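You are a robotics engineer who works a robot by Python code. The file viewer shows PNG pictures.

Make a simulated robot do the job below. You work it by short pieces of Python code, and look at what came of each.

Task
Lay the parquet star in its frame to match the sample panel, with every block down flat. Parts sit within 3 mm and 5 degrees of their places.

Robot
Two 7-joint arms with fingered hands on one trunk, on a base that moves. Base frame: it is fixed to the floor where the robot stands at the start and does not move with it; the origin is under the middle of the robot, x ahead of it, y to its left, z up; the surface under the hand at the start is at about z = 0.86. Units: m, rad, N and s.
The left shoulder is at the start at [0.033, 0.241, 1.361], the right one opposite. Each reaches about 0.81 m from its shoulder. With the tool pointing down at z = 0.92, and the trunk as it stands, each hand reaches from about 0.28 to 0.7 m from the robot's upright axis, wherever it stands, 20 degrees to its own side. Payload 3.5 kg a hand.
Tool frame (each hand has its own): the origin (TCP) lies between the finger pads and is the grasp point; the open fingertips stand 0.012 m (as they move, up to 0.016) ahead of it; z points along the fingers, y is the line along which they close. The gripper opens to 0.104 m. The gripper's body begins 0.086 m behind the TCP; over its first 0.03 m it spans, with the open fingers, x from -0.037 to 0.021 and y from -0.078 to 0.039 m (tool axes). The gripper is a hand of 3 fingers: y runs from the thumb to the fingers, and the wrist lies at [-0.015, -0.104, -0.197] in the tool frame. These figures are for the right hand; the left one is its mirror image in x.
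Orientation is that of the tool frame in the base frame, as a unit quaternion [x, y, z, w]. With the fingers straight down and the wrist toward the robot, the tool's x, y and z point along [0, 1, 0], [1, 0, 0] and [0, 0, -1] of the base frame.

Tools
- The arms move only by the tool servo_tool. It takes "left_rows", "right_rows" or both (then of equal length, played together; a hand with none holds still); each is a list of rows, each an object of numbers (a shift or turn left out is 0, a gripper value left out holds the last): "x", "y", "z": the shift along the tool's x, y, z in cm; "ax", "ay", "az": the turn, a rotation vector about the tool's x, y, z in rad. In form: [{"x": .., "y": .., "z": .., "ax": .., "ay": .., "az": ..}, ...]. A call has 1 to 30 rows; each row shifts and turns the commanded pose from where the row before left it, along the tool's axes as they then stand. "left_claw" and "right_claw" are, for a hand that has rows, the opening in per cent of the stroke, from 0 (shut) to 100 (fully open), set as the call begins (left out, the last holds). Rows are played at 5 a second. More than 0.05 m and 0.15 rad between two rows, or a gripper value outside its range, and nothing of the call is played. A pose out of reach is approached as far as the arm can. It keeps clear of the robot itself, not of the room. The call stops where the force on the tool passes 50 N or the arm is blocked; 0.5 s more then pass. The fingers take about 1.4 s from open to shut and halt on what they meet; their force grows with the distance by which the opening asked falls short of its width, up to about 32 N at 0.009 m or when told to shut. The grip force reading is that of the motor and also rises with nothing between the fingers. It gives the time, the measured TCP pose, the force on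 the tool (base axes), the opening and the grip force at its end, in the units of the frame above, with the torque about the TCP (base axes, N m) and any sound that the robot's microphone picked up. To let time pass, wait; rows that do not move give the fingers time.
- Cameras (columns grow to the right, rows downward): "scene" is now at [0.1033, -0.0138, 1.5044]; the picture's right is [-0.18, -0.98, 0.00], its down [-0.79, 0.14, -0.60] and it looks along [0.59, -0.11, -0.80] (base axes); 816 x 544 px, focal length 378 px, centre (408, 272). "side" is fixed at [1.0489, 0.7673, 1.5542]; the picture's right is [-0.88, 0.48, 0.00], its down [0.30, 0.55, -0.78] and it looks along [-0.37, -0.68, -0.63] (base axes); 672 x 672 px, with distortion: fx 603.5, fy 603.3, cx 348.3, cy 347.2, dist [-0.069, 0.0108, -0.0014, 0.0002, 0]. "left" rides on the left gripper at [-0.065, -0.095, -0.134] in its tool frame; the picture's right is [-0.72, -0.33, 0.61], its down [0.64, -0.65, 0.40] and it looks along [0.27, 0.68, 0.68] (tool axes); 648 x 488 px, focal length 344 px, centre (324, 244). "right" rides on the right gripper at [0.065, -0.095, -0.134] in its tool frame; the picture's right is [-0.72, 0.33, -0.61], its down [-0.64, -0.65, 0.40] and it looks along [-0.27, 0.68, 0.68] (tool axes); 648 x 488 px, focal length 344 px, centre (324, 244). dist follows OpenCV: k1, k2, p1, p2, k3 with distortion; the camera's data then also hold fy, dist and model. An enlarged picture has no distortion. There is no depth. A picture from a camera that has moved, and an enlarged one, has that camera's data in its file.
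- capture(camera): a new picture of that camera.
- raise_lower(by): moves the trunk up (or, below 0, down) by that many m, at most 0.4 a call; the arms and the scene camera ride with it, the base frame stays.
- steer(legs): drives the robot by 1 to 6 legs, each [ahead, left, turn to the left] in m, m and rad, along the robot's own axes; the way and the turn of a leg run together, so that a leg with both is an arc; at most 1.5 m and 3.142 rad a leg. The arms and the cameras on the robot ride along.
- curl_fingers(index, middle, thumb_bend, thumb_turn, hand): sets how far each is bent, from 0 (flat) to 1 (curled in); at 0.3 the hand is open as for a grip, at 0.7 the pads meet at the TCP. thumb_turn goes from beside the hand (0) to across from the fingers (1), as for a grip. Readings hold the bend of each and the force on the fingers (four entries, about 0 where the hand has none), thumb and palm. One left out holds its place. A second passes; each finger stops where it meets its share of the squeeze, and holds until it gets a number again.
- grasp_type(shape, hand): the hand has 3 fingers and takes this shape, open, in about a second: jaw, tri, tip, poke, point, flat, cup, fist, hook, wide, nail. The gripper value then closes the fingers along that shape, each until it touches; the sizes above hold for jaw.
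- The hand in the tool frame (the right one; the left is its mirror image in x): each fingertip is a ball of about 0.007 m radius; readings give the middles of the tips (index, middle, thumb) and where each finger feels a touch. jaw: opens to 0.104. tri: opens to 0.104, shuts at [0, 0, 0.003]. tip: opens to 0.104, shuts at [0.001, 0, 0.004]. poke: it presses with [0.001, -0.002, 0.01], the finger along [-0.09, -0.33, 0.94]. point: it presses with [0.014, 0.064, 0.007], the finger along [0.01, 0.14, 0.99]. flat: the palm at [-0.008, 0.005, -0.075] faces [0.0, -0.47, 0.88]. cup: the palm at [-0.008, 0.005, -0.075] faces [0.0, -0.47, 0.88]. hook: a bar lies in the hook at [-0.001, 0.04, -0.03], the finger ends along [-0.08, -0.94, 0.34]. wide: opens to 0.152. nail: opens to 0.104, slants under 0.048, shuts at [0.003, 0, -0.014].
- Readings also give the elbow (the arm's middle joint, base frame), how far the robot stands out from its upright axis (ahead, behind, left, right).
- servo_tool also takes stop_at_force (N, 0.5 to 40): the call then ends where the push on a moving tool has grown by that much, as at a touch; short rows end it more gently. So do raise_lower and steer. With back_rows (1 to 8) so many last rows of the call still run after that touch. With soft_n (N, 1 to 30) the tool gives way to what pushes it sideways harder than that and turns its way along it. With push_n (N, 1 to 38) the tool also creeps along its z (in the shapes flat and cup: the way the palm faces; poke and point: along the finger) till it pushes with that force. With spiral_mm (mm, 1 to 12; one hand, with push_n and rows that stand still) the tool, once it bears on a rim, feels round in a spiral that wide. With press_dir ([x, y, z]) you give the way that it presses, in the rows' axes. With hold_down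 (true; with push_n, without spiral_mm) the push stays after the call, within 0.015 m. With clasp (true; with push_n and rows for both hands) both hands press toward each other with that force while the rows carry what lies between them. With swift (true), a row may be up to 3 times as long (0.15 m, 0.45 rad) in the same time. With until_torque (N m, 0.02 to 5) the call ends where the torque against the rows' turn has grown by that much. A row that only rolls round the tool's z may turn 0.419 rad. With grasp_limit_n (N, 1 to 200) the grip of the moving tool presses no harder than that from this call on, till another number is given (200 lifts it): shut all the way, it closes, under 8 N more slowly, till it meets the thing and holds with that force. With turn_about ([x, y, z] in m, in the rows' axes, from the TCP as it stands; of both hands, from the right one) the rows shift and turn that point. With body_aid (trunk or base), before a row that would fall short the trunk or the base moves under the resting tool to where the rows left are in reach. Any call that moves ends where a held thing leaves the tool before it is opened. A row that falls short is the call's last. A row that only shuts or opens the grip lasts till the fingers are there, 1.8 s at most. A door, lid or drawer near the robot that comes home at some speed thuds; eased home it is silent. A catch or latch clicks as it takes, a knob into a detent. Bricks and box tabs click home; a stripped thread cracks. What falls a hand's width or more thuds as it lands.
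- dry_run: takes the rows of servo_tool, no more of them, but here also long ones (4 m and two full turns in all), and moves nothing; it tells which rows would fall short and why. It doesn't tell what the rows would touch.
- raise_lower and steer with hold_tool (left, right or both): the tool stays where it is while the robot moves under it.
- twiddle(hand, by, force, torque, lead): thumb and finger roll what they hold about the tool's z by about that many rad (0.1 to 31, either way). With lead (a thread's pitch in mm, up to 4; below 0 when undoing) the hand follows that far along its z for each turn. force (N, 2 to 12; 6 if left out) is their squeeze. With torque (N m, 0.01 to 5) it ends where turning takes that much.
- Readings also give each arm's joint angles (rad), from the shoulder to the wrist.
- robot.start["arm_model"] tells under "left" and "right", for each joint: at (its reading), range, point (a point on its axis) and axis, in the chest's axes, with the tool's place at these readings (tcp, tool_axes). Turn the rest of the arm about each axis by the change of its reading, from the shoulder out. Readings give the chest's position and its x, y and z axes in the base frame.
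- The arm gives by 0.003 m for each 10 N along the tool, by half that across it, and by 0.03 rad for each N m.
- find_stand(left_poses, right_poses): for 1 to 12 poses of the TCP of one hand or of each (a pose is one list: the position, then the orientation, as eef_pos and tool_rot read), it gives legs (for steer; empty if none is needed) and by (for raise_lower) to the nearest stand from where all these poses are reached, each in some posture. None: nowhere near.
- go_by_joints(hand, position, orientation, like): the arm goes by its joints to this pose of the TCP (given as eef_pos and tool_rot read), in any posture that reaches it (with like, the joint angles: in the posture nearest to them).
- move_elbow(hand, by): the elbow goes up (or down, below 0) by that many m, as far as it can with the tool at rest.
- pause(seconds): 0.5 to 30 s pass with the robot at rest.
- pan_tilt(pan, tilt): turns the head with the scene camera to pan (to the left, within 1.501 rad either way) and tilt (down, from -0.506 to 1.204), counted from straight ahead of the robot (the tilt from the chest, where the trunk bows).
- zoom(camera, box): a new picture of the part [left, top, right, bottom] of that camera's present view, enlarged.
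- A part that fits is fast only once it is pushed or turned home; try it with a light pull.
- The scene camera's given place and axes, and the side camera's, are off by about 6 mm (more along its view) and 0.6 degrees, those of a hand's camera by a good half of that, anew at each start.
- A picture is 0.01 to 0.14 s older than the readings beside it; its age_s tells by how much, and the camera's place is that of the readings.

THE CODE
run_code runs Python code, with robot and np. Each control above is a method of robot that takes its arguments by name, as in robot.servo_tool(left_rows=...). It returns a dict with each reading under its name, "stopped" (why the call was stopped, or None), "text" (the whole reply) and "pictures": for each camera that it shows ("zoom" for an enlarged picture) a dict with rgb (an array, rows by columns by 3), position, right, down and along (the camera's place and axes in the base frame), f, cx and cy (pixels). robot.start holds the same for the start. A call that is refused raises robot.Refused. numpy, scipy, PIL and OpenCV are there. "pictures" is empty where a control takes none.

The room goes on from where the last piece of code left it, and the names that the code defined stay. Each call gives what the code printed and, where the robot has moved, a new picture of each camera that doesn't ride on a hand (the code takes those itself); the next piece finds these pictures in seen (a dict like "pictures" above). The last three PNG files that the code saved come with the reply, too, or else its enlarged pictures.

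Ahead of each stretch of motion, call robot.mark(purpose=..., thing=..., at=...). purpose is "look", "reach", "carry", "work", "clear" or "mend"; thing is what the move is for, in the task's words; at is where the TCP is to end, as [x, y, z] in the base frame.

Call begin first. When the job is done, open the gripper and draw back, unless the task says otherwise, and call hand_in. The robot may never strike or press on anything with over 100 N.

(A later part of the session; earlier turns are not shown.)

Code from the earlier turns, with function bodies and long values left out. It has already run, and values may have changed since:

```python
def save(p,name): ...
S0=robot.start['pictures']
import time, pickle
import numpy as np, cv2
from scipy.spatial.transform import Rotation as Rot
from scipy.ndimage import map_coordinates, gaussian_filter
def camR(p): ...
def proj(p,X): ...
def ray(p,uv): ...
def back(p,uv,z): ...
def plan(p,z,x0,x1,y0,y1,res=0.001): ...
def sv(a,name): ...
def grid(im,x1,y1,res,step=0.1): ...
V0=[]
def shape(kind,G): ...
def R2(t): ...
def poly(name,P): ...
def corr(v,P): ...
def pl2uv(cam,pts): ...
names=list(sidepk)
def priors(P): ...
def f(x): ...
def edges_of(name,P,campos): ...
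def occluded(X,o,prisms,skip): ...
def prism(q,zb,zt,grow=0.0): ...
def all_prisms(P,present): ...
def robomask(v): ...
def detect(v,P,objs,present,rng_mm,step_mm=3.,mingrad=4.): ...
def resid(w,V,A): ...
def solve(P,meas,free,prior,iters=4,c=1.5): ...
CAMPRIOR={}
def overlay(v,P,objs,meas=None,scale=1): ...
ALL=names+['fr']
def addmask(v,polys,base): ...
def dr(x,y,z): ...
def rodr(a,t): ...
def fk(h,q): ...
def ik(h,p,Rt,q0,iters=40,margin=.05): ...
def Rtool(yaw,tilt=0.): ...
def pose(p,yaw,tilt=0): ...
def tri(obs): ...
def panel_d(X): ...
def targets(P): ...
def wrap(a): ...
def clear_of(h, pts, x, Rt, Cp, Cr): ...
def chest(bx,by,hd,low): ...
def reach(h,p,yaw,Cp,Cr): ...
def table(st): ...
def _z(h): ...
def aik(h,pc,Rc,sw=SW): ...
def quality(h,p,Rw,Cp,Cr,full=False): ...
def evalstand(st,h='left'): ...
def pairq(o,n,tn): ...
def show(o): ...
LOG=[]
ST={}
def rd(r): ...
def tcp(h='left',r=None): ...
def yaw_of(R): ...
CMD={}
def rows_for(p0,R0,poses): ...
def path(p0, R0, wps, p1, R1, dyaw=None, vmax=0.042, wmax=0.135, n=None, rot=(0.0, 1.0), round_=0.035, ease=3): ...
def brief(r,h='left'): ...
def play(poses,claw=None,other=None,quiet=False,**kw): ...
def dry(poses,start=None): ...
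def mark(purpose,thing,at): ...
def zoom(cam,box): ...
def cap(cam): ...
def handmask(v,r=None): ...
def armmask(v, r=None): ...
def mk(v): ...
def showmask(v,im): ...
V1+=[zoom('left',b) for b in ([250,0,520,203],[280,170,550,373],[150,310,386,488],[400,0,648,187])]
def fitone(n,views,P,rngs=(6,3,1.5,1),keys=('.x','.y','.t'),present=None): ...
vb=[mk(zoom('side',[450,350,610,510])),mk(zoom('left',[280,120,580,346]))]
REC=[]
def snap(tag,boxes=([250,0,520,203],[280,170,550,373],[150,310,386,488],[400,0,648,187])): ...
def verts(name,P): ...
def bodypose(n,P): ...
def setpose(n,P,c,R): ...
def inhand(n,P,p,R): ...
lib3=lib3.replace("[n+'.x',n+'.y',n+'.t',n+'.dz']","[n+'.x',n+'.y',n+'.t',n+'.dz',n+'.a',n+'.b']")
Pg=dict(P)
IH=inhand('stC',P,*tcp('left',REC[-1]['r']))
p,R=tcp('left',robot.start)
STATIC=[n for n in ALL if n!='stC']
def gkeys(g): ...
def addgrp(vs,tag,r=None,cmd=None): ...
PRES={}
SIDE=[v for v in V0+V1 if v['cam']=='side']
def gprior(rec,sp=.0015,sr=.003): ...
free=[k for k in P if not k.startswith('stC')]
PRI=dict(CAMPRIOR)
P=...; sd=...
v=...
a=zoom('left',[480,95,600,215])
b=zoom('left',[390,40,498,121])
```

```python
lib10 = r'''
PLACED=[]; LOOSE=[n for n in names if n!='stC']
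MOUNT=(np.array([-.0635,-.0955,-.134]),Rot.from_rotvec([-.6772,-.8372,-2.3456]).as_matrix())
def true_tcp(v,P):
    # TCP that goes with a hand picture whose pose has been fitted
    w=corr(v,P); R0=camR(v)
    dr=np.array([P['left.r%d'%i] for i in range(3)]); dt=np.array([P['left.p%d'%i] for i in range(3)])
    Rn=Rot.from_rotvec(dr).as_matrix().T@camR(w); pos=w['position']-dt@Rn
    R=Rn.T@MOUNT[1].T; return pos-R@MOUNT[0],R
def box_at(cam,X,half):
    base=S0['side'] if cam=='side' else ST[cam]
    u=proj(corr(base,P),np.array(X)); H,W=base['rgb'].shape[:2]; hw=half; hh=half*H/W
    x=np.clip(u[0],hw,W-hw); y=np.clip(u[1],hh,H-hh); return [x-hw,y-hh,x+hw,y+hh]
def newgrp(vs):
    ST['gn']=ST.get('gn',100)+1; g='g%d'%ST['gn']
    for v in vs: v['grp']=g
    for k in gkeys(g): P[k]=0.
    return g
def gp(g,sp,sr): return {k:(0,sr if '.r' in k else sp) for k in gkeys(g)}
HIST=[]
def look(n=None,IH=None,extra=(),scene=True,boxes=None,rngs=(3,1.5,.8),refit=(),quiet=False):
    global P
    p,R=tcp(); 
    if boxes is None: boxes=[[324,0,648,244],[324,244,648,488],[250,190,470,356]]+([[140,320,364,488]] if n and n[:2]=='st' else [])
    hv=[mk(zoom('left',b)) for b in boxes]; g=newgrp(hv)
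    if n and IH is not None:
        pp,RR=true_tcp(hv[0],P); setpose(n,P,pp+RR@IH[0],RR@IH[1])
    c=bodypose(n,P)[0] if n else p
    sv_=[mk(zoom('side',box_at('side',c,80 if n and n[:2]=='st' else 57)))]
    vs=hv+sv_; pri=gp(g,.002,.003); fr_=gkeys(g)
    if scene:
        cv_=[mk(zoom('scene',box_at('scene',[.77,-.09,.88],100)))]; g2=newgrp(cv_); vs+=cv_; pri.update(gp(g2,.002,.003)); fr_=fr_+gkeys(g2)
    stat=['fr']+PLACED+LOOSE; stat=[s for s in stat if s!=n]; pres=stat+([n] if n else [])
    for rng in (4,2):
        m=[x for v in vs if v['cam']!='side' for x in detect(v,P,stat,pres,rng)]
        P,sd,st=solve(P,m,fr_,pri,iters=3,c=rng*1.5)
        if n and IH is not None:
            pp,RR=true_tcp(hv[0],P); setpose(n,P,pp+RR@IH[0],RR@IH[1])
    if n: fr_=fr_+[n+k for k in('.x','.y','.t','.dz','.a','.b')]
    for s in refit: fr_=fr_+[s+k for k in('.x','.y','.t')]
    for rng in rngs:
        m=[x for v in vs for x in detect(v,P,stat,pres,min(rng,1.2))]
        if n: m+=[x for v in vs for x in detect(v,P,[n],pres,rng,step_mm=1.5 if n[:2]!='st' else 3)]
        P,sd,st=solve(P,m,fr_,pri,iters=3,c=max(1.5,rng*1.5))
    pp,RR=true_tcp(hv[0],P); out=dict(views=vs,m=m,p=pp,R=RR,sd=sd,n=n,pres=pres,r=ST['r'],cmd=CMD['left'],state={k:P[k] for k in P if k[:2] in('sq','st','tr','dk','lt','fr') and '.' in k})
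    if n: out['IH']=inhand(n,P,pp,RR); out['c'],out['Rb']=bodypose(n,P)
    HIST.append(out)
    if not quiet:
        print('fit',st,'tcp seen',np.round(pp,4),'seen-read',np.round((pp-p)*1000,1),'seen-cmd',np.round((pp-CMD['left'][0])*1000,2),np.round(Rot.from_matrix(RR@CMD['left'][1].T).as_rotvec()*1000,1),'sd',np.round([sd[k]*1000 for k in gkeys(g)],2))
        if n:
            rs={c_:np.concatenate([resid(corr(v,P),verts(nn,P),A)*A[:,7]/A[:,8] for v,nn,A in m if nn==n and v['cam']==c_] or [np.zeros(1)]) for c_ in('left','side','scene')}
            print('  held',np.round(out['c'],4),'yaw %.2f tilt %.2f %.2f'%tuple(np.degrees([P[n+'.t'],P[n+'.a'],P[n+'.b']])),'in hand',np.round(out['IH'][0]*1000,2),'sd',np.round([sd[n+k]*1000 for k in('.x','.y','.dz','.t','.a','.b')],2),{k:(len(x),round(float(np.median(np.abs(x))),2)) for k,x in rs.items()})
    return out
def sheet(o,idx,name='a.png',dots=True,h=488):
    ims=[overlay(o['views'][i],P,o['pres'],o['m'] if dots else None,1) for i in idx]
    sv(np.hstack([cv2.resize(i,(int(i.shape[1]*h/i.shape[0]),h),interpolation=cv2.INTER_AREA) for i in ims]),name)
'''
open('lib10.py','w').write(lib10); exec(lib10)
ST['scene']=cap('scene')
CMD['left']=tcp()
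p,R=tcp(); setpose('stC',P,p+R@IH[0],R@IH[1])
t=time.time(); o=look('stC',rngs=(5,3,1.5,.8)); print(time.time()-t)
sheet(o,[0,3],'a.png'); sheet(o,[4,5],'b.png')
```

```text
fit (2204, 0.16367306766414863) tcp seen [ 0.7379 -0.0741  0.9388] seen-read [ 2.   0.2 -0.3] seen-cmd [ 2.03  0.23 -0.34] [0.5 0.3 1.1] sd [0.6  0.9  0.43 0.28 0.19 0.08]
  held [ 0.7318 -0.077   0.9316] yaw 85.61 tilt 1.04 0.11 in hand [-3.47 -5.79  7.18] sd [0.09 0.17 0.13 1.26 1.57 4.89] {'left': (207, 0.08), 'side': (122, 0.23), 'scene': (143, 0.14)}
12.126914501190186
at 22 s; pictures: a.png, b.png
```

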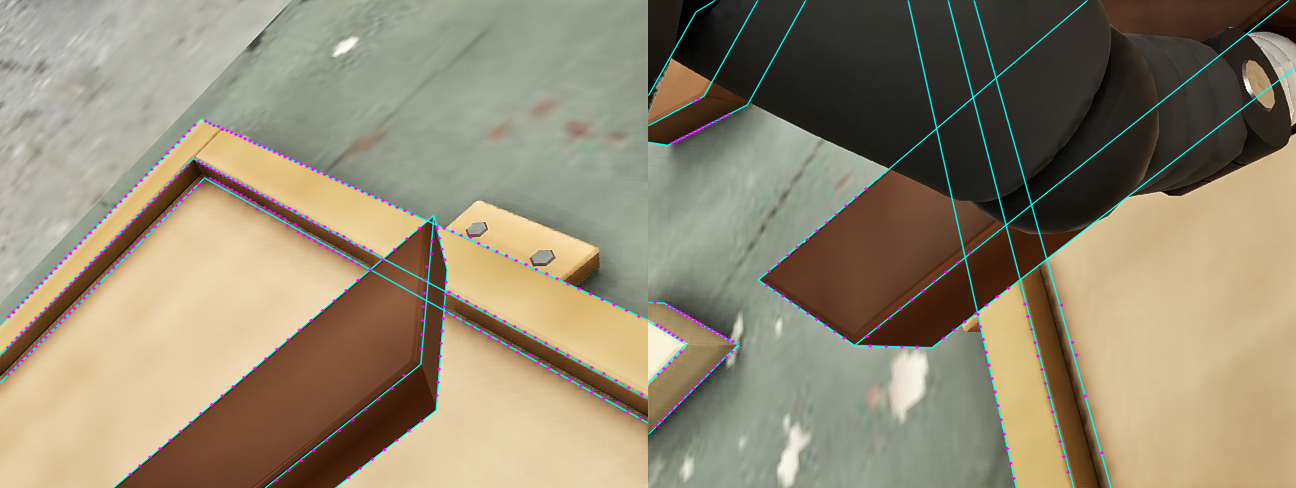

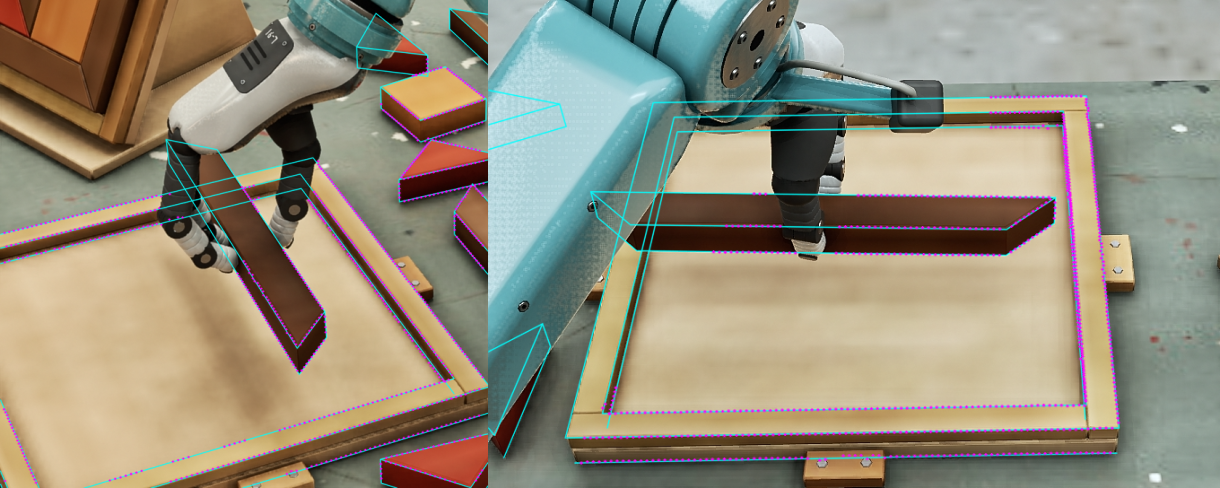

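```python
lib3=lib3.replace("np.sqrt(v['rgb'].astype(np.float32)/255)*255","(v['rgb'].astype(np.float32)/255)**ST.get('gam',.5)*255")
lib3=lib3.replace("""            if (campos-m)@nrm>0.03: E.append((4+i,4+j,.3))
            if (campos-V[8+i])@nrm<-0.03: E.append((12+i,12+j,.3))
""","")
open('lib3.py','w').write(lib3); exec(lib3); exec("_v=1")
allv=SIDE+[v for rec in REC for v in rec['views']]
def bias_report(meas,P):
    acc={}
    for v,n,A in meas:
        w=corr(v,P); V=verts(n,P); r=resid(w,V,A)*A[:,7]   # model minus seen, px along normal
        if n=='fr': continue
        k=len(V)//2; cen=proj(w,V.mean(0)); out=np.sign(((A[:,3:5]-cen)*A[:,5:7]).sum(1))
        _,E=edges_of(n,P,w['position']); wt={(i,j):x for i,j,x in E}
        for a,ri,o_ in zip(A,r,out):
            i,j=int(a[0]),int(a[1])
            ty='vert' if j-i==k else ('bot' if i>=k else ('sil' if wt.get((i,j))==1 else 'near'))
            if ty=='near': o_=np.sign((a[3:5]-proj(w,V[:k].mean(0)))@a[5:7])
            acc.setdefault((v['cam'],'lt' if n[:2] in('lt','sq') else 'dk',ty),[]).append(-ri*o_/a[8])
    for c in('left','side','scene'):
        print('  ',c,{k[1]+'.'+k[2]:round(float(np.median(x)),2) for k,x in sorted(acc.items()) if k[0]==c})
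res={}
for gam in(.5,1.,2.2):
    ST['gam']=gam
    for v in allv: v.pop('sm',None)
    Q=dict(P)
    meas=[x for v in SIDE for x in detect(v,Q|{'stC.x':.46,'stC.y':.32,'stC.dz':0},STATIC,ALL,1,mingrad=4 if gam<2 else 2.5)]
    for rec in REC: meas+=[x for v in rec['views'] for x in detect(v,Q|PRES[rec['grp']],STATIC,ALL,1,mingrad=4 if gam<2 else 2.5)]
    Q,sd,st=solve(Q,meas,free,PRI); print(gam,st,{k:round(float(Q[k])*1000,2) for k in free[:11]}); bias_report(meas,Q); res[gam]=Q
```

```text
0.5 (19628, 0.09972182364092518) {'a_sq': 55.61, 'a_di': 55.4, 'a_tr': 55.17, 'L': 242.4, 'w': 25.5, 'h': 17.9, 'z0': 860.05, 'hr': 20.05, 'hf': 8.43, 'fo': 275.34, 'fi': 244.13}
   left {'dk.bot': 0.15, 'dk.near': -0.03, 'dk.sil': -0.0, 'dk.vert': -0.05, 'lt.bot': -0.22, 'lt.near': 0.25, 'lt.sil': 0.04, 'lt.vert': -0.01}
   side {'dk.bot': -0.05, 'dk.near': -0.07, 'dk.sil': -0.04, 'dk.vert': -0.14, 'lt.bot': -0.12, 'lt.near': 0.16, 'lt.sil': 0.01, 'lt.vert': -0.13}
   scene {'dk.bot': -0.0, 'dk.near': 0.01, 'dk.sil': 0.03, 'dk.vert': 0.05, 'lt.bot': -0.05, 'lt.near': 0.11, 'lt.sil': -0.01, 'lt.vert': -0.05}
1.0 (19632, 0.0995970529242298) {'a_sq': 55.53, 'a_di': 55.37, 'a_tr': 55.16, 'L': 242.38, 'w': 25.49, 'h': 17.93, 'z0': 860.05, 'hr': 20.11, 'hf': 8.43, 'fo': 275.28, 'fi': 244.28}
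   left {'dk.bot': 0.26, 'dk.near': -0.11, 'dk.sil': -0.02, 'dk.vert': 0.02, 'lt.bot': -0.27, 'lt.near': 0.25, 'lt.sil': 0.03, 'lt.vert': 0.05}
   side {'dk.bot': 0.02, 'dk.near': -0.12, 'dk.sil': -0.04, 'dk.vert': -0.04, 'lt.bot': -0.2, 'lt.near': 0.17, 'lt.sil': -0.01, 'lt.vert': -0.05}
   scene {'dk.bot': 0.01, 'dk.near': -0.03, 'dk.sil': 0.02, 'dk.vert': 0.07, 'lt.bot': -0.06, 'lt.near': 0.11, 'lt.sil': -0.01, 'lt.vert': 0.0}
2.2 (19300, 0.1234309324741655) {'a_sq': 55.41, 'a_di': 55.3, 'a_tr': 55.04, 'L': 242.29, 'w': 25.44, 'h': 17.96, 'z0': 860.05, 'hr': 20.18, 'hf': 8.43, 'fo': 275.1, 'fi': 244.53}
   left {'dk.bot': 0.36, 'dk.near': -0.18, 'dk.sil': -0.01, 'dk.vert': 0.13, 'lt.bot': -0.29, 'lt.near': 0.24, 'lt.sil': 0.01, 'lt.vert': 0.14}
   side {'dk.bot': 0.15, 'dk.near': -0.18, 'dk.sil': -0.05, 'dk.vert': 0.12, 'lt.bot': -0.28, 'lt.near': 0.13, 'lt.sil': -0.05, 'lt.vert': 0.09}
   scene {'dk.bot': 0.07, 'dk.near': -0.13, 'dk.sil': 0.0, 'dk.vert': 0.12, 'lt.bot': -0.35, 'lt.near': 0.15, 'lt.sil': -0.03, 'lt.vert': 0.08}
at 22 s; pictures: none, as the robot has not moved
```

```python
ST['gam']=.5
for v in allv: v.pop('sm',None)
for k in free: P[k]=res[.5][k]
P['hf']=.010
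lib11 = r'''
def frame_pt(u,v): return np.array([P['fr.x'],P['fr.y']])+R2(P['fr.t'])@np.array([u,v])
def in_frame(xy): return R2(P['fr.t']).T@(np.array(xy[:2])-[P['fr.x'],P['fr.y']])
def Rz(a): return Rot.from_rotvec([0,0,a]).as_matrix()
def cmd_for(o,c_des,t_des):
    dR=Rz(t_des)@o['Rb'].T; pd=np.array(c_des)+dR@(o['p']-o['c'])
    return o['cmd'][0]+(pd-o['p']), dR@o['cmd'][1]
def rel(o,xy,t):
    d=R2(P['fr.t']).T@(o['c'][:2]-np.array(xy)); n=o['n']; V=verts(n,P); k=len(V)//2
    print('  off target u,v mm',np.round(d*1000,2),'yaw deg %.2f'%np.degrees(wrap(P[n+'.t']-t)),'bottom above floor mm',np.round((V[k:,2]-P['z0']-P['hf'])*1000,1))
def go(poses,**kw):
    txt=dry(poses)
    if not txt.startswith('every row'): print('NOT RUN:',txt); return None
    return play(poses,**kw)
'''
open('lib11.py','w').write(lib11); exec(lib11)
o=look('stC',rngs=(1.5,.8))
WALL=(P['fi']-.00045)/2
tF=P['fr.t']+np.pi/2; xyF=frame_pt(WALL-P['w']/2-.0012,0)
p1,R1=cmd_for(o,np.r_[xyF,.860+.020+.005+.009],tF)
mark('carry','border strip',p1-[0,0,.008])
r=go(path(*CMD['left'],[p1+[-.01,0,.03]],p1,R1,vmax=.035,round_=.025))
o=look('stC',IH=o['IH']); rel(o,xyF,tF)
sheet(o,[0,3],'a.png'); sheet(o,[4,5],'b.png')
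```

```text
fit (1778, 0.1415036195886693) tcp seen [ 0.7377 -0.0741  0.9389] seen-read [ 1.8  0.2 -0.2] seen-cmd [ 1.81  0.2  -0.16] [ 0.6 -0.   1.4] sd [0.63 0.93 0.44 0.29 0.2  0.08]
  held [ 0.7317 -0.0771  0.9317] yaw 85.62 tilt 1.03 0.14 in hand [-3.58 -5.71  7.21] sd [0.09 0.17 0.14 1.26 1.58 4.89] {'left': (207, 0.09), 'side': (122, 0.22), 'scene': (143, 0.12)}
t 23.8 stop None p [ 0.8851 -0.0914  0.9025] yaw -3.97 err [3.23 2.64 1.18] [0.9 0.6 4.1] F [-0.5, 0.0, -0.4] gap 0.0211 grip 7.7 ff [5.5, 2.3, 0.1, 0.0, 7.8, 0.1] 
   tips [[-0.0063, 0.016, 0.0038], [0.0118, 0.0161, 0.0027], [-0.0001, -0.0199, 0.0033]] q [0.449, 0.712, 0.328, 1.185, 0.262, -1.192, 0.414] elbow [0.5276, 0.0455, 1.0609]
    ["left joints allow a turn about the tool's z of: [1.047, -1.047]", 'left_touch: [[-0.006, 0.0114, 0.004], [0.0108, 0.0113, 0.0025], [0.0, -0.0143, 0.003]]']
fit (971, 0.12273928104527311) tcp seen [ 0.886 -0.092  0.903] seen-read [ 0.9 -0.6  0.5] seen-cmd [4.18 2.05 1.71] [2.3 0.3 2.7] sd [2.27 2.45 1.41 0.64 0.51 0.3 ]
  held [ 0.8802 -0.0947  0.8957] yaw 85.84 tilt 0.18 0.36 in hand [-3.02 -5.65  7.34] sd [0.15 0.26 0.23 1.94 2.07 5.14] {'left': (203, 0.11), 'side': (79, 0.14), 'scene': (146, 0.11)}
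  off target u,v mm [2.33 2.54] yaw deg -1.09 bottom above floor mm [17.  17.1 16.5 16.3]
at 24 s; pictures: scene, side, a.png, b.png
```

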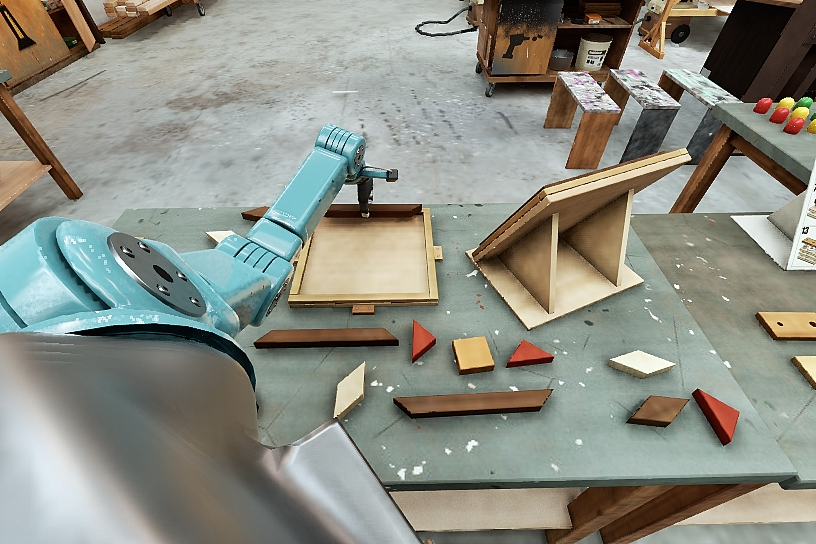

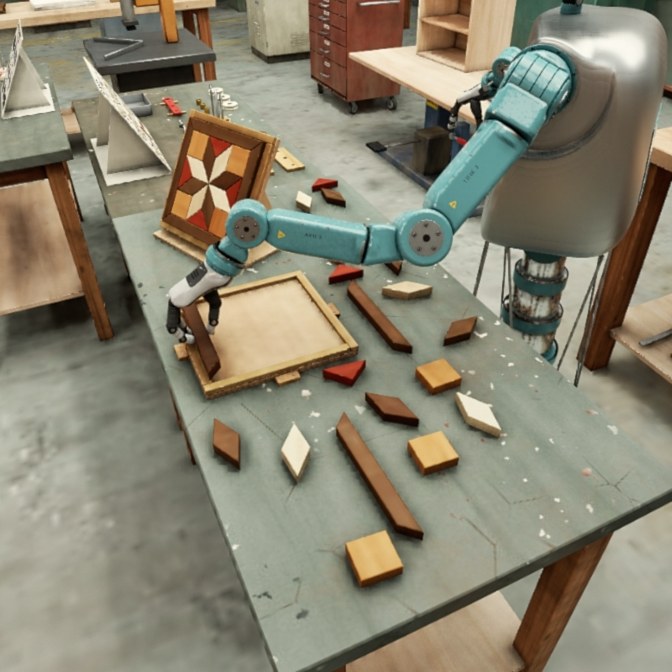

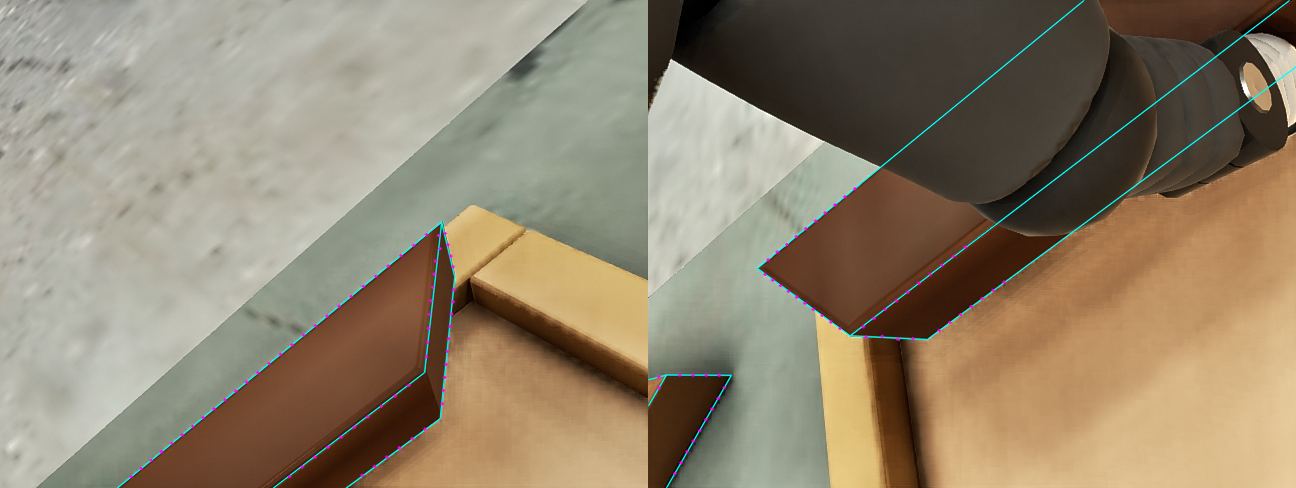

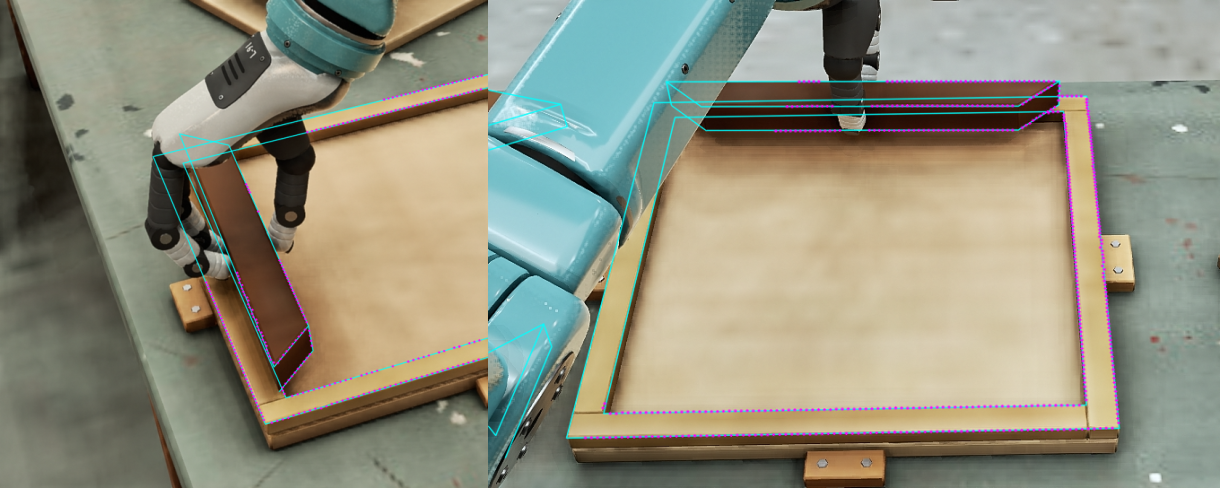

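```python
lib3=lib3.replace("""        if ((V-o)@w['along']).min()<0.03: continue
        rec=[]""","""        if ((V-o)@w['along']).max()<0.04: continue
        rec=[]""")
lib3=lib3.replace("""X=V[i]+t[:,None]*(V[j]-V[i])
            uv=proj""","""X=V[i]+t[:,None]*(V[j]-V[i])
            fr_=((X-o)@w['along'])>0.05
            if not fr_.any(): continue
            t=t[fr_]; X=X[fr_]
            uv=proj""")
lib3=lib3.replace("rp=max(2.5,rng_mm*sc.mean())","ins=(uv[:,0]>0)&(uv[:,0]<W)&(uv[:,1]>0)&(uv[:,1]<H)\n            if not ins.any(): continue\n            rp=max(2.5,rng_mm*sc[ins].mean())")
lib3=lib3.replace("""        if ((V-w['position'])@w['along']).min()<0.03: continue
        uv=proj(w,V)
        if np.abs(uv).max()>2e4: continue
        for i,j,_ in E: cv2.line(im,T(uv[i]),T(uv[j]),(0,255,255),1,cv2.LINE_AA,4)""","""        for i,j,_ in E:
            X=V[i]+np.linspace(0,1,21)[:,None]*(V[j]-V[i]); X=X[(X-w['position'])@w['along']>0.04]
            if len(X)<2: continue
            uv=proj(w,X[[0,-1]])
            if np.abs(uv).max()<3e4: cv2.line(im,T(uv[0]),T(uv[1]),(0,255,255),1,cv2.LINE_AA,4)""")
open('lib3.py','w').write(lib3); exec(lib3)
o=look('stC',IH=o['IH']); rel(o,xyF,tF)
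sheet(o,[0,3],'a.png'); sheet(o,[1,2],'b.png')
```

```text
fit (1025, 0.12877568677367945) tcp seen [ 0.8862 -0.0918  0.9025] seen-read [ 1.1 -0.4  0. ] seen-cmd [4.35 2.22 1.18] [ 2.7 -0.9  2.6] sd [2.17 2.26 1.15 0.53 0.47 0.18]
  held [ 0.8802 -0.0947  0.8954] yaw 85.84 tilt 0.21 0.28 in hand [-3.2  -5.78  7.12] sd [0.13 0.19 0.17 1.73 1.83 5.14] {'left': (204, 0.12), 'side': (81, 0.14), 'scene': (146, 0.09)}
  off target u,v mm [2.36 2.55] yaw deg -1.08 bottom above floor mm [16.7 16.8 16.2 16. ]
at 24 s; pictures: a.png, b.png
```

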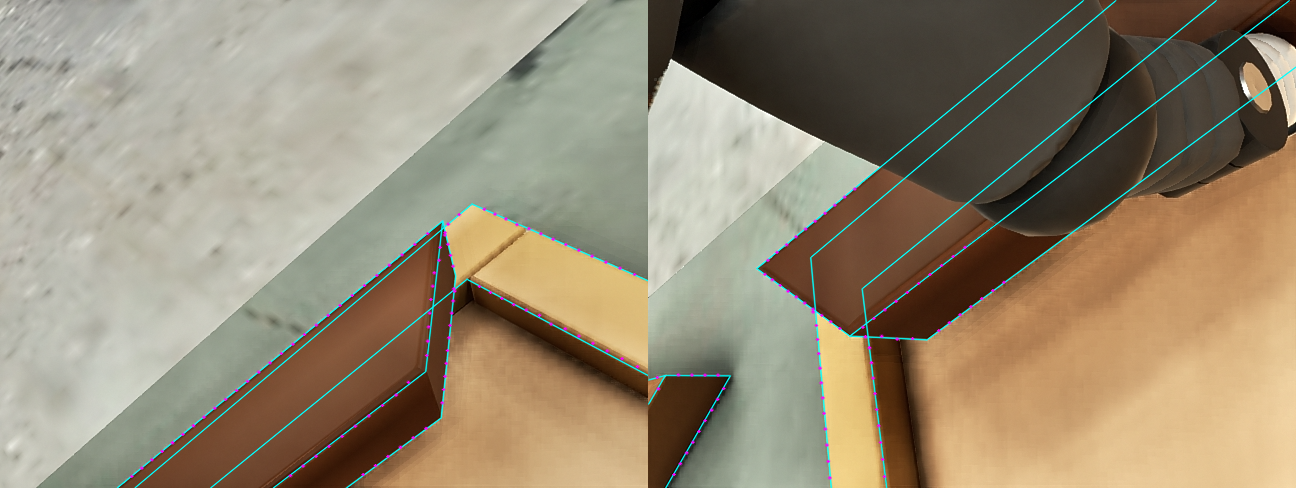

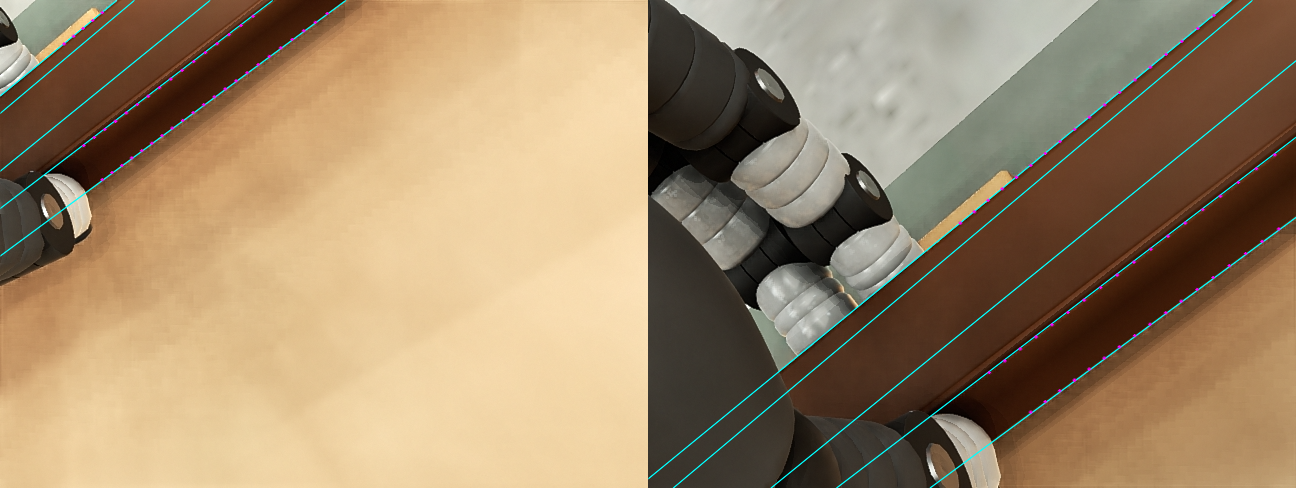

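```python
def fine(o,xy,t,hb,n=3,**kw):
    # small correcting move that ends with the block's bottom hb above the frame's floor
    p1,R1=cmd_for(o,np.r_[xy,P['z0']+P['hf']+hb+P['h']/2],t)
    return go(path(*CMD['left'],[],p1,R1,n=n,ease=2),**kw)
r=fine(o,xyF,tF,.012)
o=look('stC',IH=o['IH']); rel(o,xyF,tF)
sheet(o,[0,3],'a.png')
```

```text
t 24.8 stop None p [ 0.8799 -0.0947  0.8984] yaw -3.07 err [0.62 1.62 1.48] [-0.1 -1.2  0.9] F [0.1, 0.2, -0.3] gap 0.0211 grip 8.0 ff [5.5, 2.3, 0.0, 0.0, 7.9, 0.0] 
   tips [[-0.0063, 0.016, 0.0038], [0.0118, 0.0161, 0.0027], [-0.0001, -0.0199, 0.0033]] q [0.431, 0.695, 0.332, 1.21, 0.241, -1.19, 0.447] elbow [0.5217, 0.0422, 1.0532]
    ["left joints allow a turn about the tool's z of: [1.047, -1.222]", 'left_touch: [[-0.0045, 0.0111, 0.0037], [0.0114, 0.0104, 0.0031], [-0.0007, -0.0142, 0.003]]']
fit (1094, 0.18054907253262492) tcp seen [ 0.8834 -0.0943  0.8982] seen-read [ 3.5  0.4 -0.2] seen-cmd [4.16 2.06 1.26] [-7.1 -6.6  5.4] sd [2.4  2.38 0.93 0.56 0.51 0.19]
  held [ 0.8777 -0.0979  0.8908] yaw 87.38 tilt -0.11 -0.42 in hand [-3.73 -5.66  7.4 ] sd [0.14 0.22 0.21 2.27 2.37 5.31] {'left': (205, 0.11), 'side': (75, 0.44), 'scene': (142, 0.27)}
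  off target u,v mm [ 0.01 -0.78] yaw deg 0.45 bottom above floor mm [11.7 11.6 11.9 12.1]
at 25 s; pictures: scene, side, a.png
```

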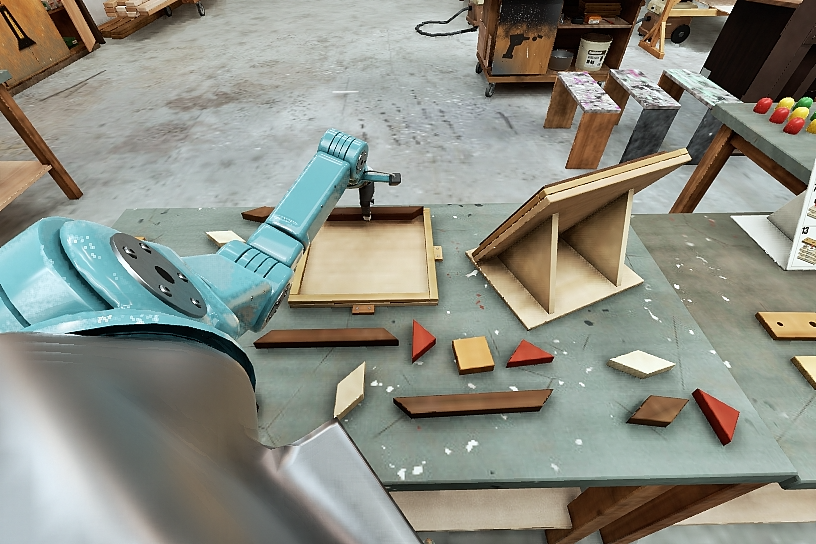

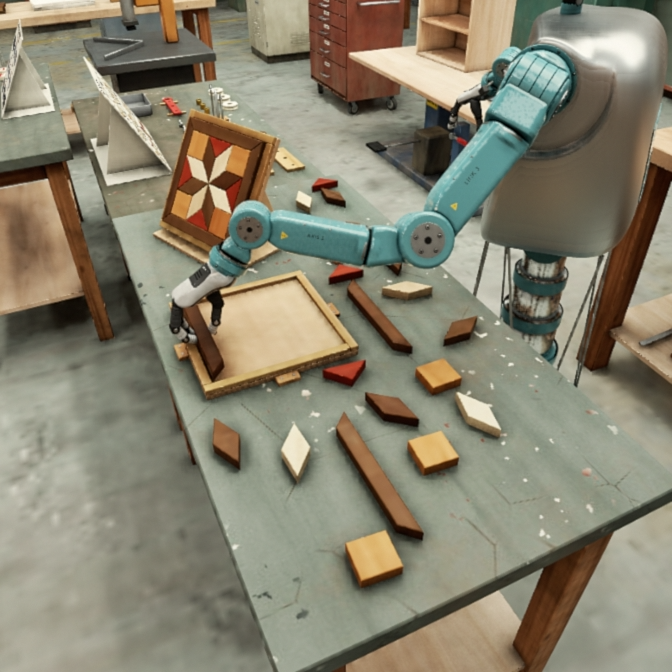

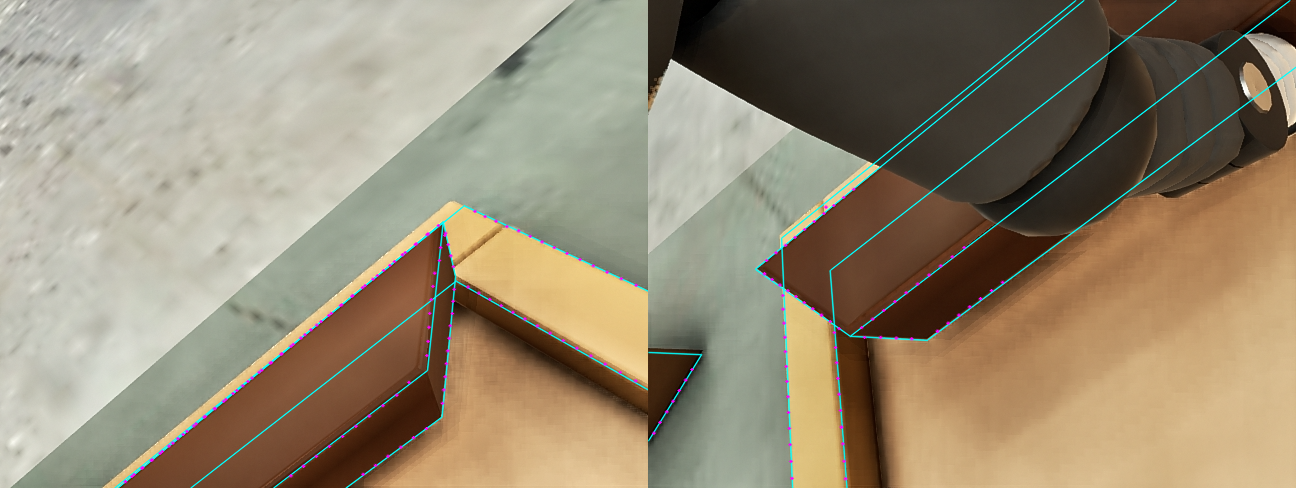

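```python
lib12 = r'''
def detect(v,P,objs,present,rng_mm,step_mm=3.,mingrad=4.,pr=None):
    w=corr(v,P); o=w['position']; H,W=v['rgb'].shape[:2]
    if 'sm' not in v: v['sm']=gaussian_filter(np.sqrt(v['rgb'].astype(np.float32)/255)*255,(.7,.7,0))
    im=v['sm']; pr=pr or all_prisms(P,present); out=[]; Rw=camR(w)
    def pj(X):
        c=(X-o)@Rw.T; return np.stack([w['f']*c[...,0]/c[...,2]+w['cx'],w['f']*c[...,1]/c[...,2]+w['cy']],-1)
    def seen(X,uv,n,mg):
        ok=(uv[:,0]>mg)&(uv[:,0]<W-mg-1)&(uv[:,1]>mg)&(uv[:,1]<H-mg-1)
        if ok.any() and v.get('mask') is not None: ok&=~v['mask'][np.clip(uv[:,1].astype(int),0,H-1),np.clip(uv[:,0].astype(int),0,W-1)]
        if ok.any(): ok[ok]=~occluded(X[ok],o,pr,n)
        return ok
    for n in objs:
        V,E=edges_of(n,P,o); dep=(V-o)@Rw[2]
        if dep.max()<0.05: continue
        if dep.min()>0.05:
            u=pj(V)
            if u[:,0].max()<0 or u[:,0].min()>W or u[:,1].max()<0 or u[:,1].min()>H: continue
        nt=4 if n=='fr' else len(V)//2; work=[]; topc=[]
        for i,j,wt in E:
            d=V[j]-V[i]; Ln=np.linalg.norm(d); k=max(2,int((Ln-0.004)/step_mm*1000))
            m=min(0.3,0.0035/Ln); t=np.linspace(m,1-m,k); X=V[i]+t[:,None]*d
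            f_=((X-o)@Rw[2])>0.05
            if not f_.any(): continue
            t=t[f_]; X=X[f_]; uv=pj(X); ok=seen(X,uv,n,4)
            if not ok.any(): continue
            t,X,uv=t[ok],X[ok],uv[ok]
            top=(n=='fr') or (i<nt and j<nt)
            if top:
                inw=np.array([-d[1],d[0],0])/Ln*(-1 if n=='fr' and i>=8 else 1)
            elif i>=nt: inw=np.array([0,0,1.])
            else:
                a,b=V[(i+1)%nt]-V[i],V[(i-1)%nt]-V[i]
                inw=a if np.array([a[1],-a[0],0])@(o-V[i])>0 else b; inw=inw/np.linalg.norm(inw)
            Xi=X+inw*(.005 if top else .004); ui=pj(Xi); oki=seen(Xi,ui,n,2)
            cf=np.median(im[ui[oki,1].astype(int),ui[oki,0].astype(int)],0) if oki.sum()>=2 else None
            if top and cf is not None: topc.append(cf)
            work.append((i,j,wt,t,X,uv,ui,cf,top,d))
        rec=[]
        for i,j,wt,t,X,uv,ui,cf,top,d in work:
            if top and topc:
                mc=np.median(topc,0)
                if cf is None or np.linalg.norm(cf-mc)>45: cf=mc
            tg=pj(X+d*1e-3)-uv; tg/=np.linalg.norm(tg,axis=1)[:,None]; nr=np.c_[-tg[:,1],tg[:,0]]
            nr*=-np.sign(((ui-uv)*nr).sum(1))[:,None]
            sc=w['f']/((X-o)@Rw[2])/1000; rp=max(2.5,rng_mm*sc.mean())
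            s=np.arange(-rp-3,rp+3.01,.5); a=np.linspace(-1,1,5)*max(1.,sc.mean())
            Q=uv[:,None,None]+s[None,:,None,None]*nr[:,None,None]+a[None,None,:,None]*tg[:,None,None]
            pf=np.stack([map_coordinates(im[...,c],[Q[...,1],Q[...,0]],order=1,mode='nearest').mean(2) for c in range(3)],-1)
            g=np.linalg.norm(pf[:,6:-4]-pf[:,4:-6],axis=2); s2=s[5:-5]
            pk=np.zeros_like(g,bool); pk[:,1:-1]=(g[:,1:-1]>=g[:,:-2])&(g[:,1:-1]>g[:,2:])
            sco=np.where(pk,g*np.exp(-.5*(s2/(rp*.8))**2),0)
            if cf is not None:
                D=np.linalg.norm(pf-cf,axis=2); di=np.minimum(D[:,:-10],D[:,2:-8]); do=np.maximum(D[:,10:],D[:,8:-2])
                sco*=np.clip((do-di)/(do+di+4)*3-(.6 if top else -.6),0,1)
            b=sco.argmax(1); r=np.arange(len(b))
            good=(sco[r,b]>0)&(g[r,b]>mingrad); b=np.clip(b,1,len(s2)-2)
            y0,y1,y2=g[r,b-1],g[r,b],g[r,b+1]; off=s2[b]+.5*.5*(y0-y2)/np.minimum(y0-2*y1+y2,-1e-6)
            sig=np.sqrt(.35**2+(.25*sc)**2)/wt**.5*np.where(y1<8,1.5,1); q=uv+off[:,None]*nr
            good&=(q[:,0]>2)&(q[:,0]<W-3)&(q[:,1]>2)&(q[:,1]<H-3)
            if good.any(): rec.append(np.c_[np.full(len(t),i),np.full(len(t),j),t,q,nr,sig,sc][good])
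        if rec and sum(map(len,rec))>=3: out.append((v,n,np.vstack(rec)))
    return out
def set_group(v,p,R):
    # choose the group's correction so that the hand picture goes with the TCP pose (p,R)
    g=v['grp']; dr=np.array([P['left.r%d'%i] for i in range(3)]); dt=np.array([P['left.p%d'%i] for i in range(3)])
    Rn=(R@MOUNT[1]).T; pos=p+R@MOUNT[0]+dt@Rn; Rc=Rot.from_rotvec(dr).as_matrix()@Rn; R0=camR(v)
    a=Rot.from_matrix(Rc@R0.T).as_rotvec()-dr; b=R0@(pos-v['position'])-dt
    for i in range(3): P[g+'.r%d'%i]=a[i]; P[g+'.p%d'%i]=b[i]
'''
open('lib12.py','w').write(lib12); exec(lib12)
lib10=lib10.replace("""    if n and IH is not None:
        pp,RR=true_tcp(hv[0],P); setpose(n,P,pp+RR@IH[0],RR@IH[1])
    c=""","""    near=prev is not None and np.linalg.norm(prev['cmd'][0]-CMD['left'][0])<.03
    if near: set_group(hv[0],CMD['left'][0]+prev['p']-prev['cmd'][0],CMD['left'][1]@prev['cmd'][1].T@prev['R'])
    if prev is not None and IH is None: IH=prev.get('IH')
    if n and IH is not None:
        pp,RR=true_tcp(hv[0],P); setpose(n,P,pp+RR@IH[0],RR@IH[1])
    c=""").replace("def look(n=None,IH=None,","def look(n=None,IH=None,prev=None,").replace("for rng in (4,2):","for rng in ((2,1.2) if near else (4,2)):").replace("pri=gp(g,.002,.003)","pri=gp(g,.002,.002)").replace("HIST=[]\n","").replace("PLACED=[]; LOOSE=[n for n in names if n!='stC']\n","")
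open('lib10.py','w').write(lib10); exec(lib10)
prev=HIST[-2]
t=time.time(); o=look('stC',prev=prev); rel(o,xyF,tF); print(time.time()-t)
sheet(o,[0,3],'a.png'); sheet(o,[4,5],'b.png')
```

```text
fit (1090, 0.13619437855778835) tcp seen [ 0.8812 -0.0948  0.8979] seen-read [ 1.3 -0.1 -0.5] seen-cmd [1.92 1.51 0.94] [-2.  -1.7  0.8] sd [1.63 1.72 0.74 0.42 0.37 0.16]
  held [ 0.8754 -0.0983  0.8907] yaw 87.04 tilt 0.08 0.62 in hand [-3.61 -5.66  7.19] sd [0.1  0.19 0.16 1.54 1.8  5.11] {'left': (208, 0.12), 'side': (86, 0.22), 'scene': (140, 0.17)}
  off target u,v mm [-2.26 -1.27] yaw deg 0.12 bottom above floor mm [11.7 11.9 11.8 11.5]
7.321268081665039
at 25 s; pictures: a.png, b.png
```

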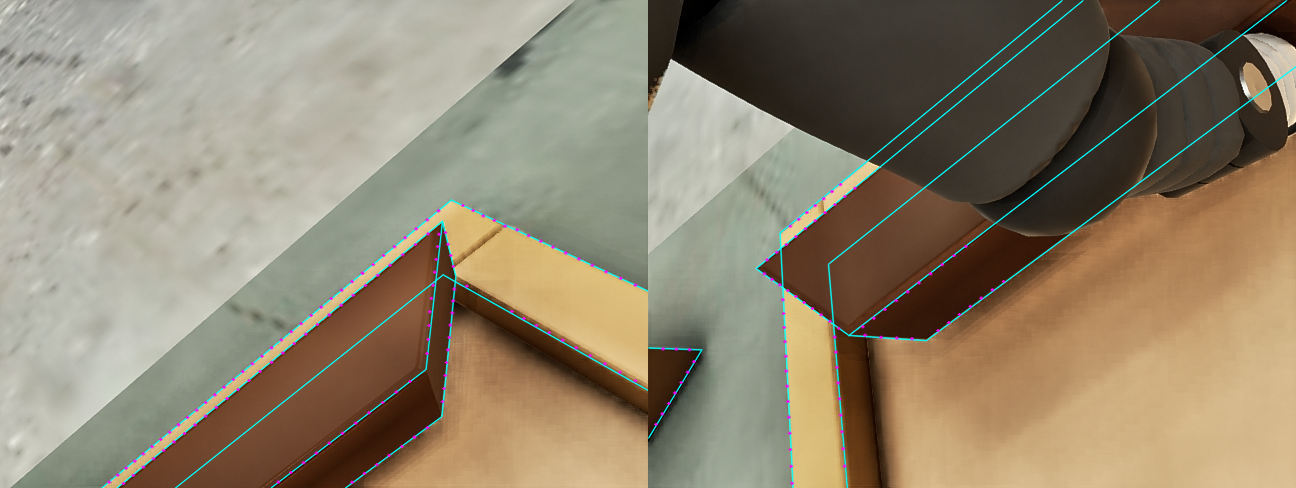

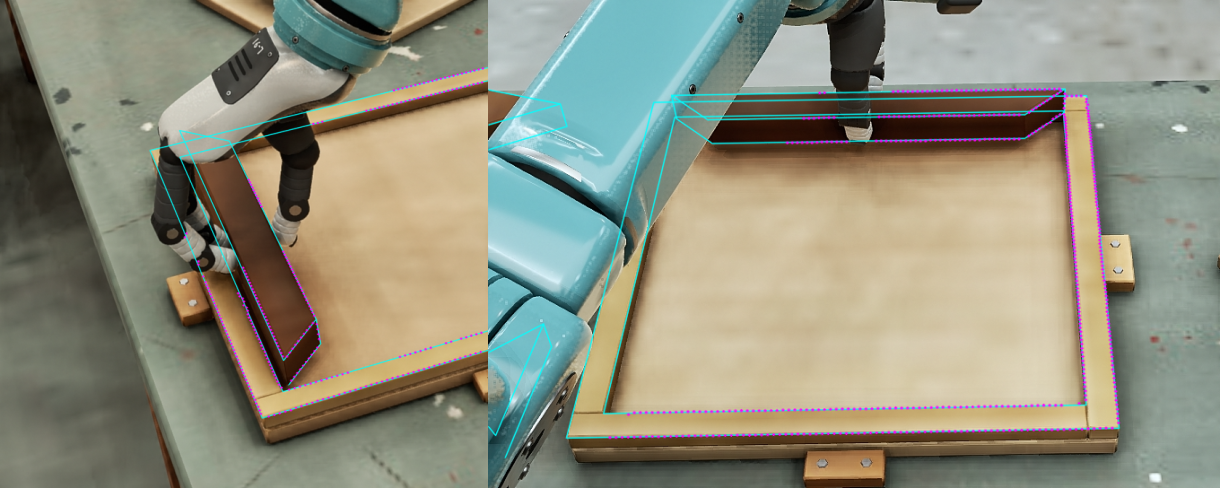

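```python
def step(d,dR=np.eye(3),n=4,still=0,**kw):
    p0,R0=CMD['left']; ps=[(p0+np.array(d)*(i+1)/n,Rot.from_rotvec(Rot.from_matrix(dR).as_rotvec()*(i+1)/n).as_matrix()@R0) for i in range(n)]
    return play(ps+[ps[-1]]*still,**kw)
d=R2(P['fr.t'])@np.array([.0008,.00125])
r=step(np.r_[d,0],n=4,still=1)
o=look('stC',prev=o); rel(o,xyF,tF)
sheet(o,[0,3],'a.png')
```

```text
t 25.8 stop None p [ 0.8805 -0.094   0.8981] yaw -3.07 err [0.35 1.12 1.18] [-0.1 -1.2  0.9] F [0.1, 0.4, -0.2] gap 0.0211 grip 8.1 ff [5.4, 2.3, 0.0, 0.0, 7.8, 0.1] 
   tips [[-0.0063, 0.016, 0.0038], [0.0118, 0.0161, 0.0027], [-0.0001, -0.0199, 0.0033]] q [0.428, 0.696, 0.333, 1.208, 0.243, -1.19, 0.445] elbow [0.5192, 0.0432, 1.0544]
    ["left joints allow a turn about the tool's z of: [1.047, -1.047]", 'left_touch: [[-0.0052, 0.0109, 0.0036], [0.0106, 0.0107, 0.003], [0.0, -0.0142, 0.0035]]']
fit (1100, 0.12685019035293837) tcp seen [ 0.8814 -0.0936  0.8975] seen-read [ 0.9  0.4 -0.6] seen-cmd [1.3  1.48 0.62] [-2.3 -1.8 -1.5] sd [1.64 1.72 0.74 0.41 0.37 0.16]
  held [ 0.8757 -0.0972  0.8903] yaw 86.96 tilt 0.12 0.59 in hand [-3.69 -5.56  7.31] sd [0.1  0.19 0.16 1.53 1.79 5.11] {'left': (207, 0.11), 'side': (87, 0.29), 'scene': (140, 0.16)}
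  off target u,v mm [-1.99 -0.16] yaw deg 0.04 bottom above floor mm [11.3 11.5 11.3 11. ]
at 26 s; pictures: scene, side, a.png
```

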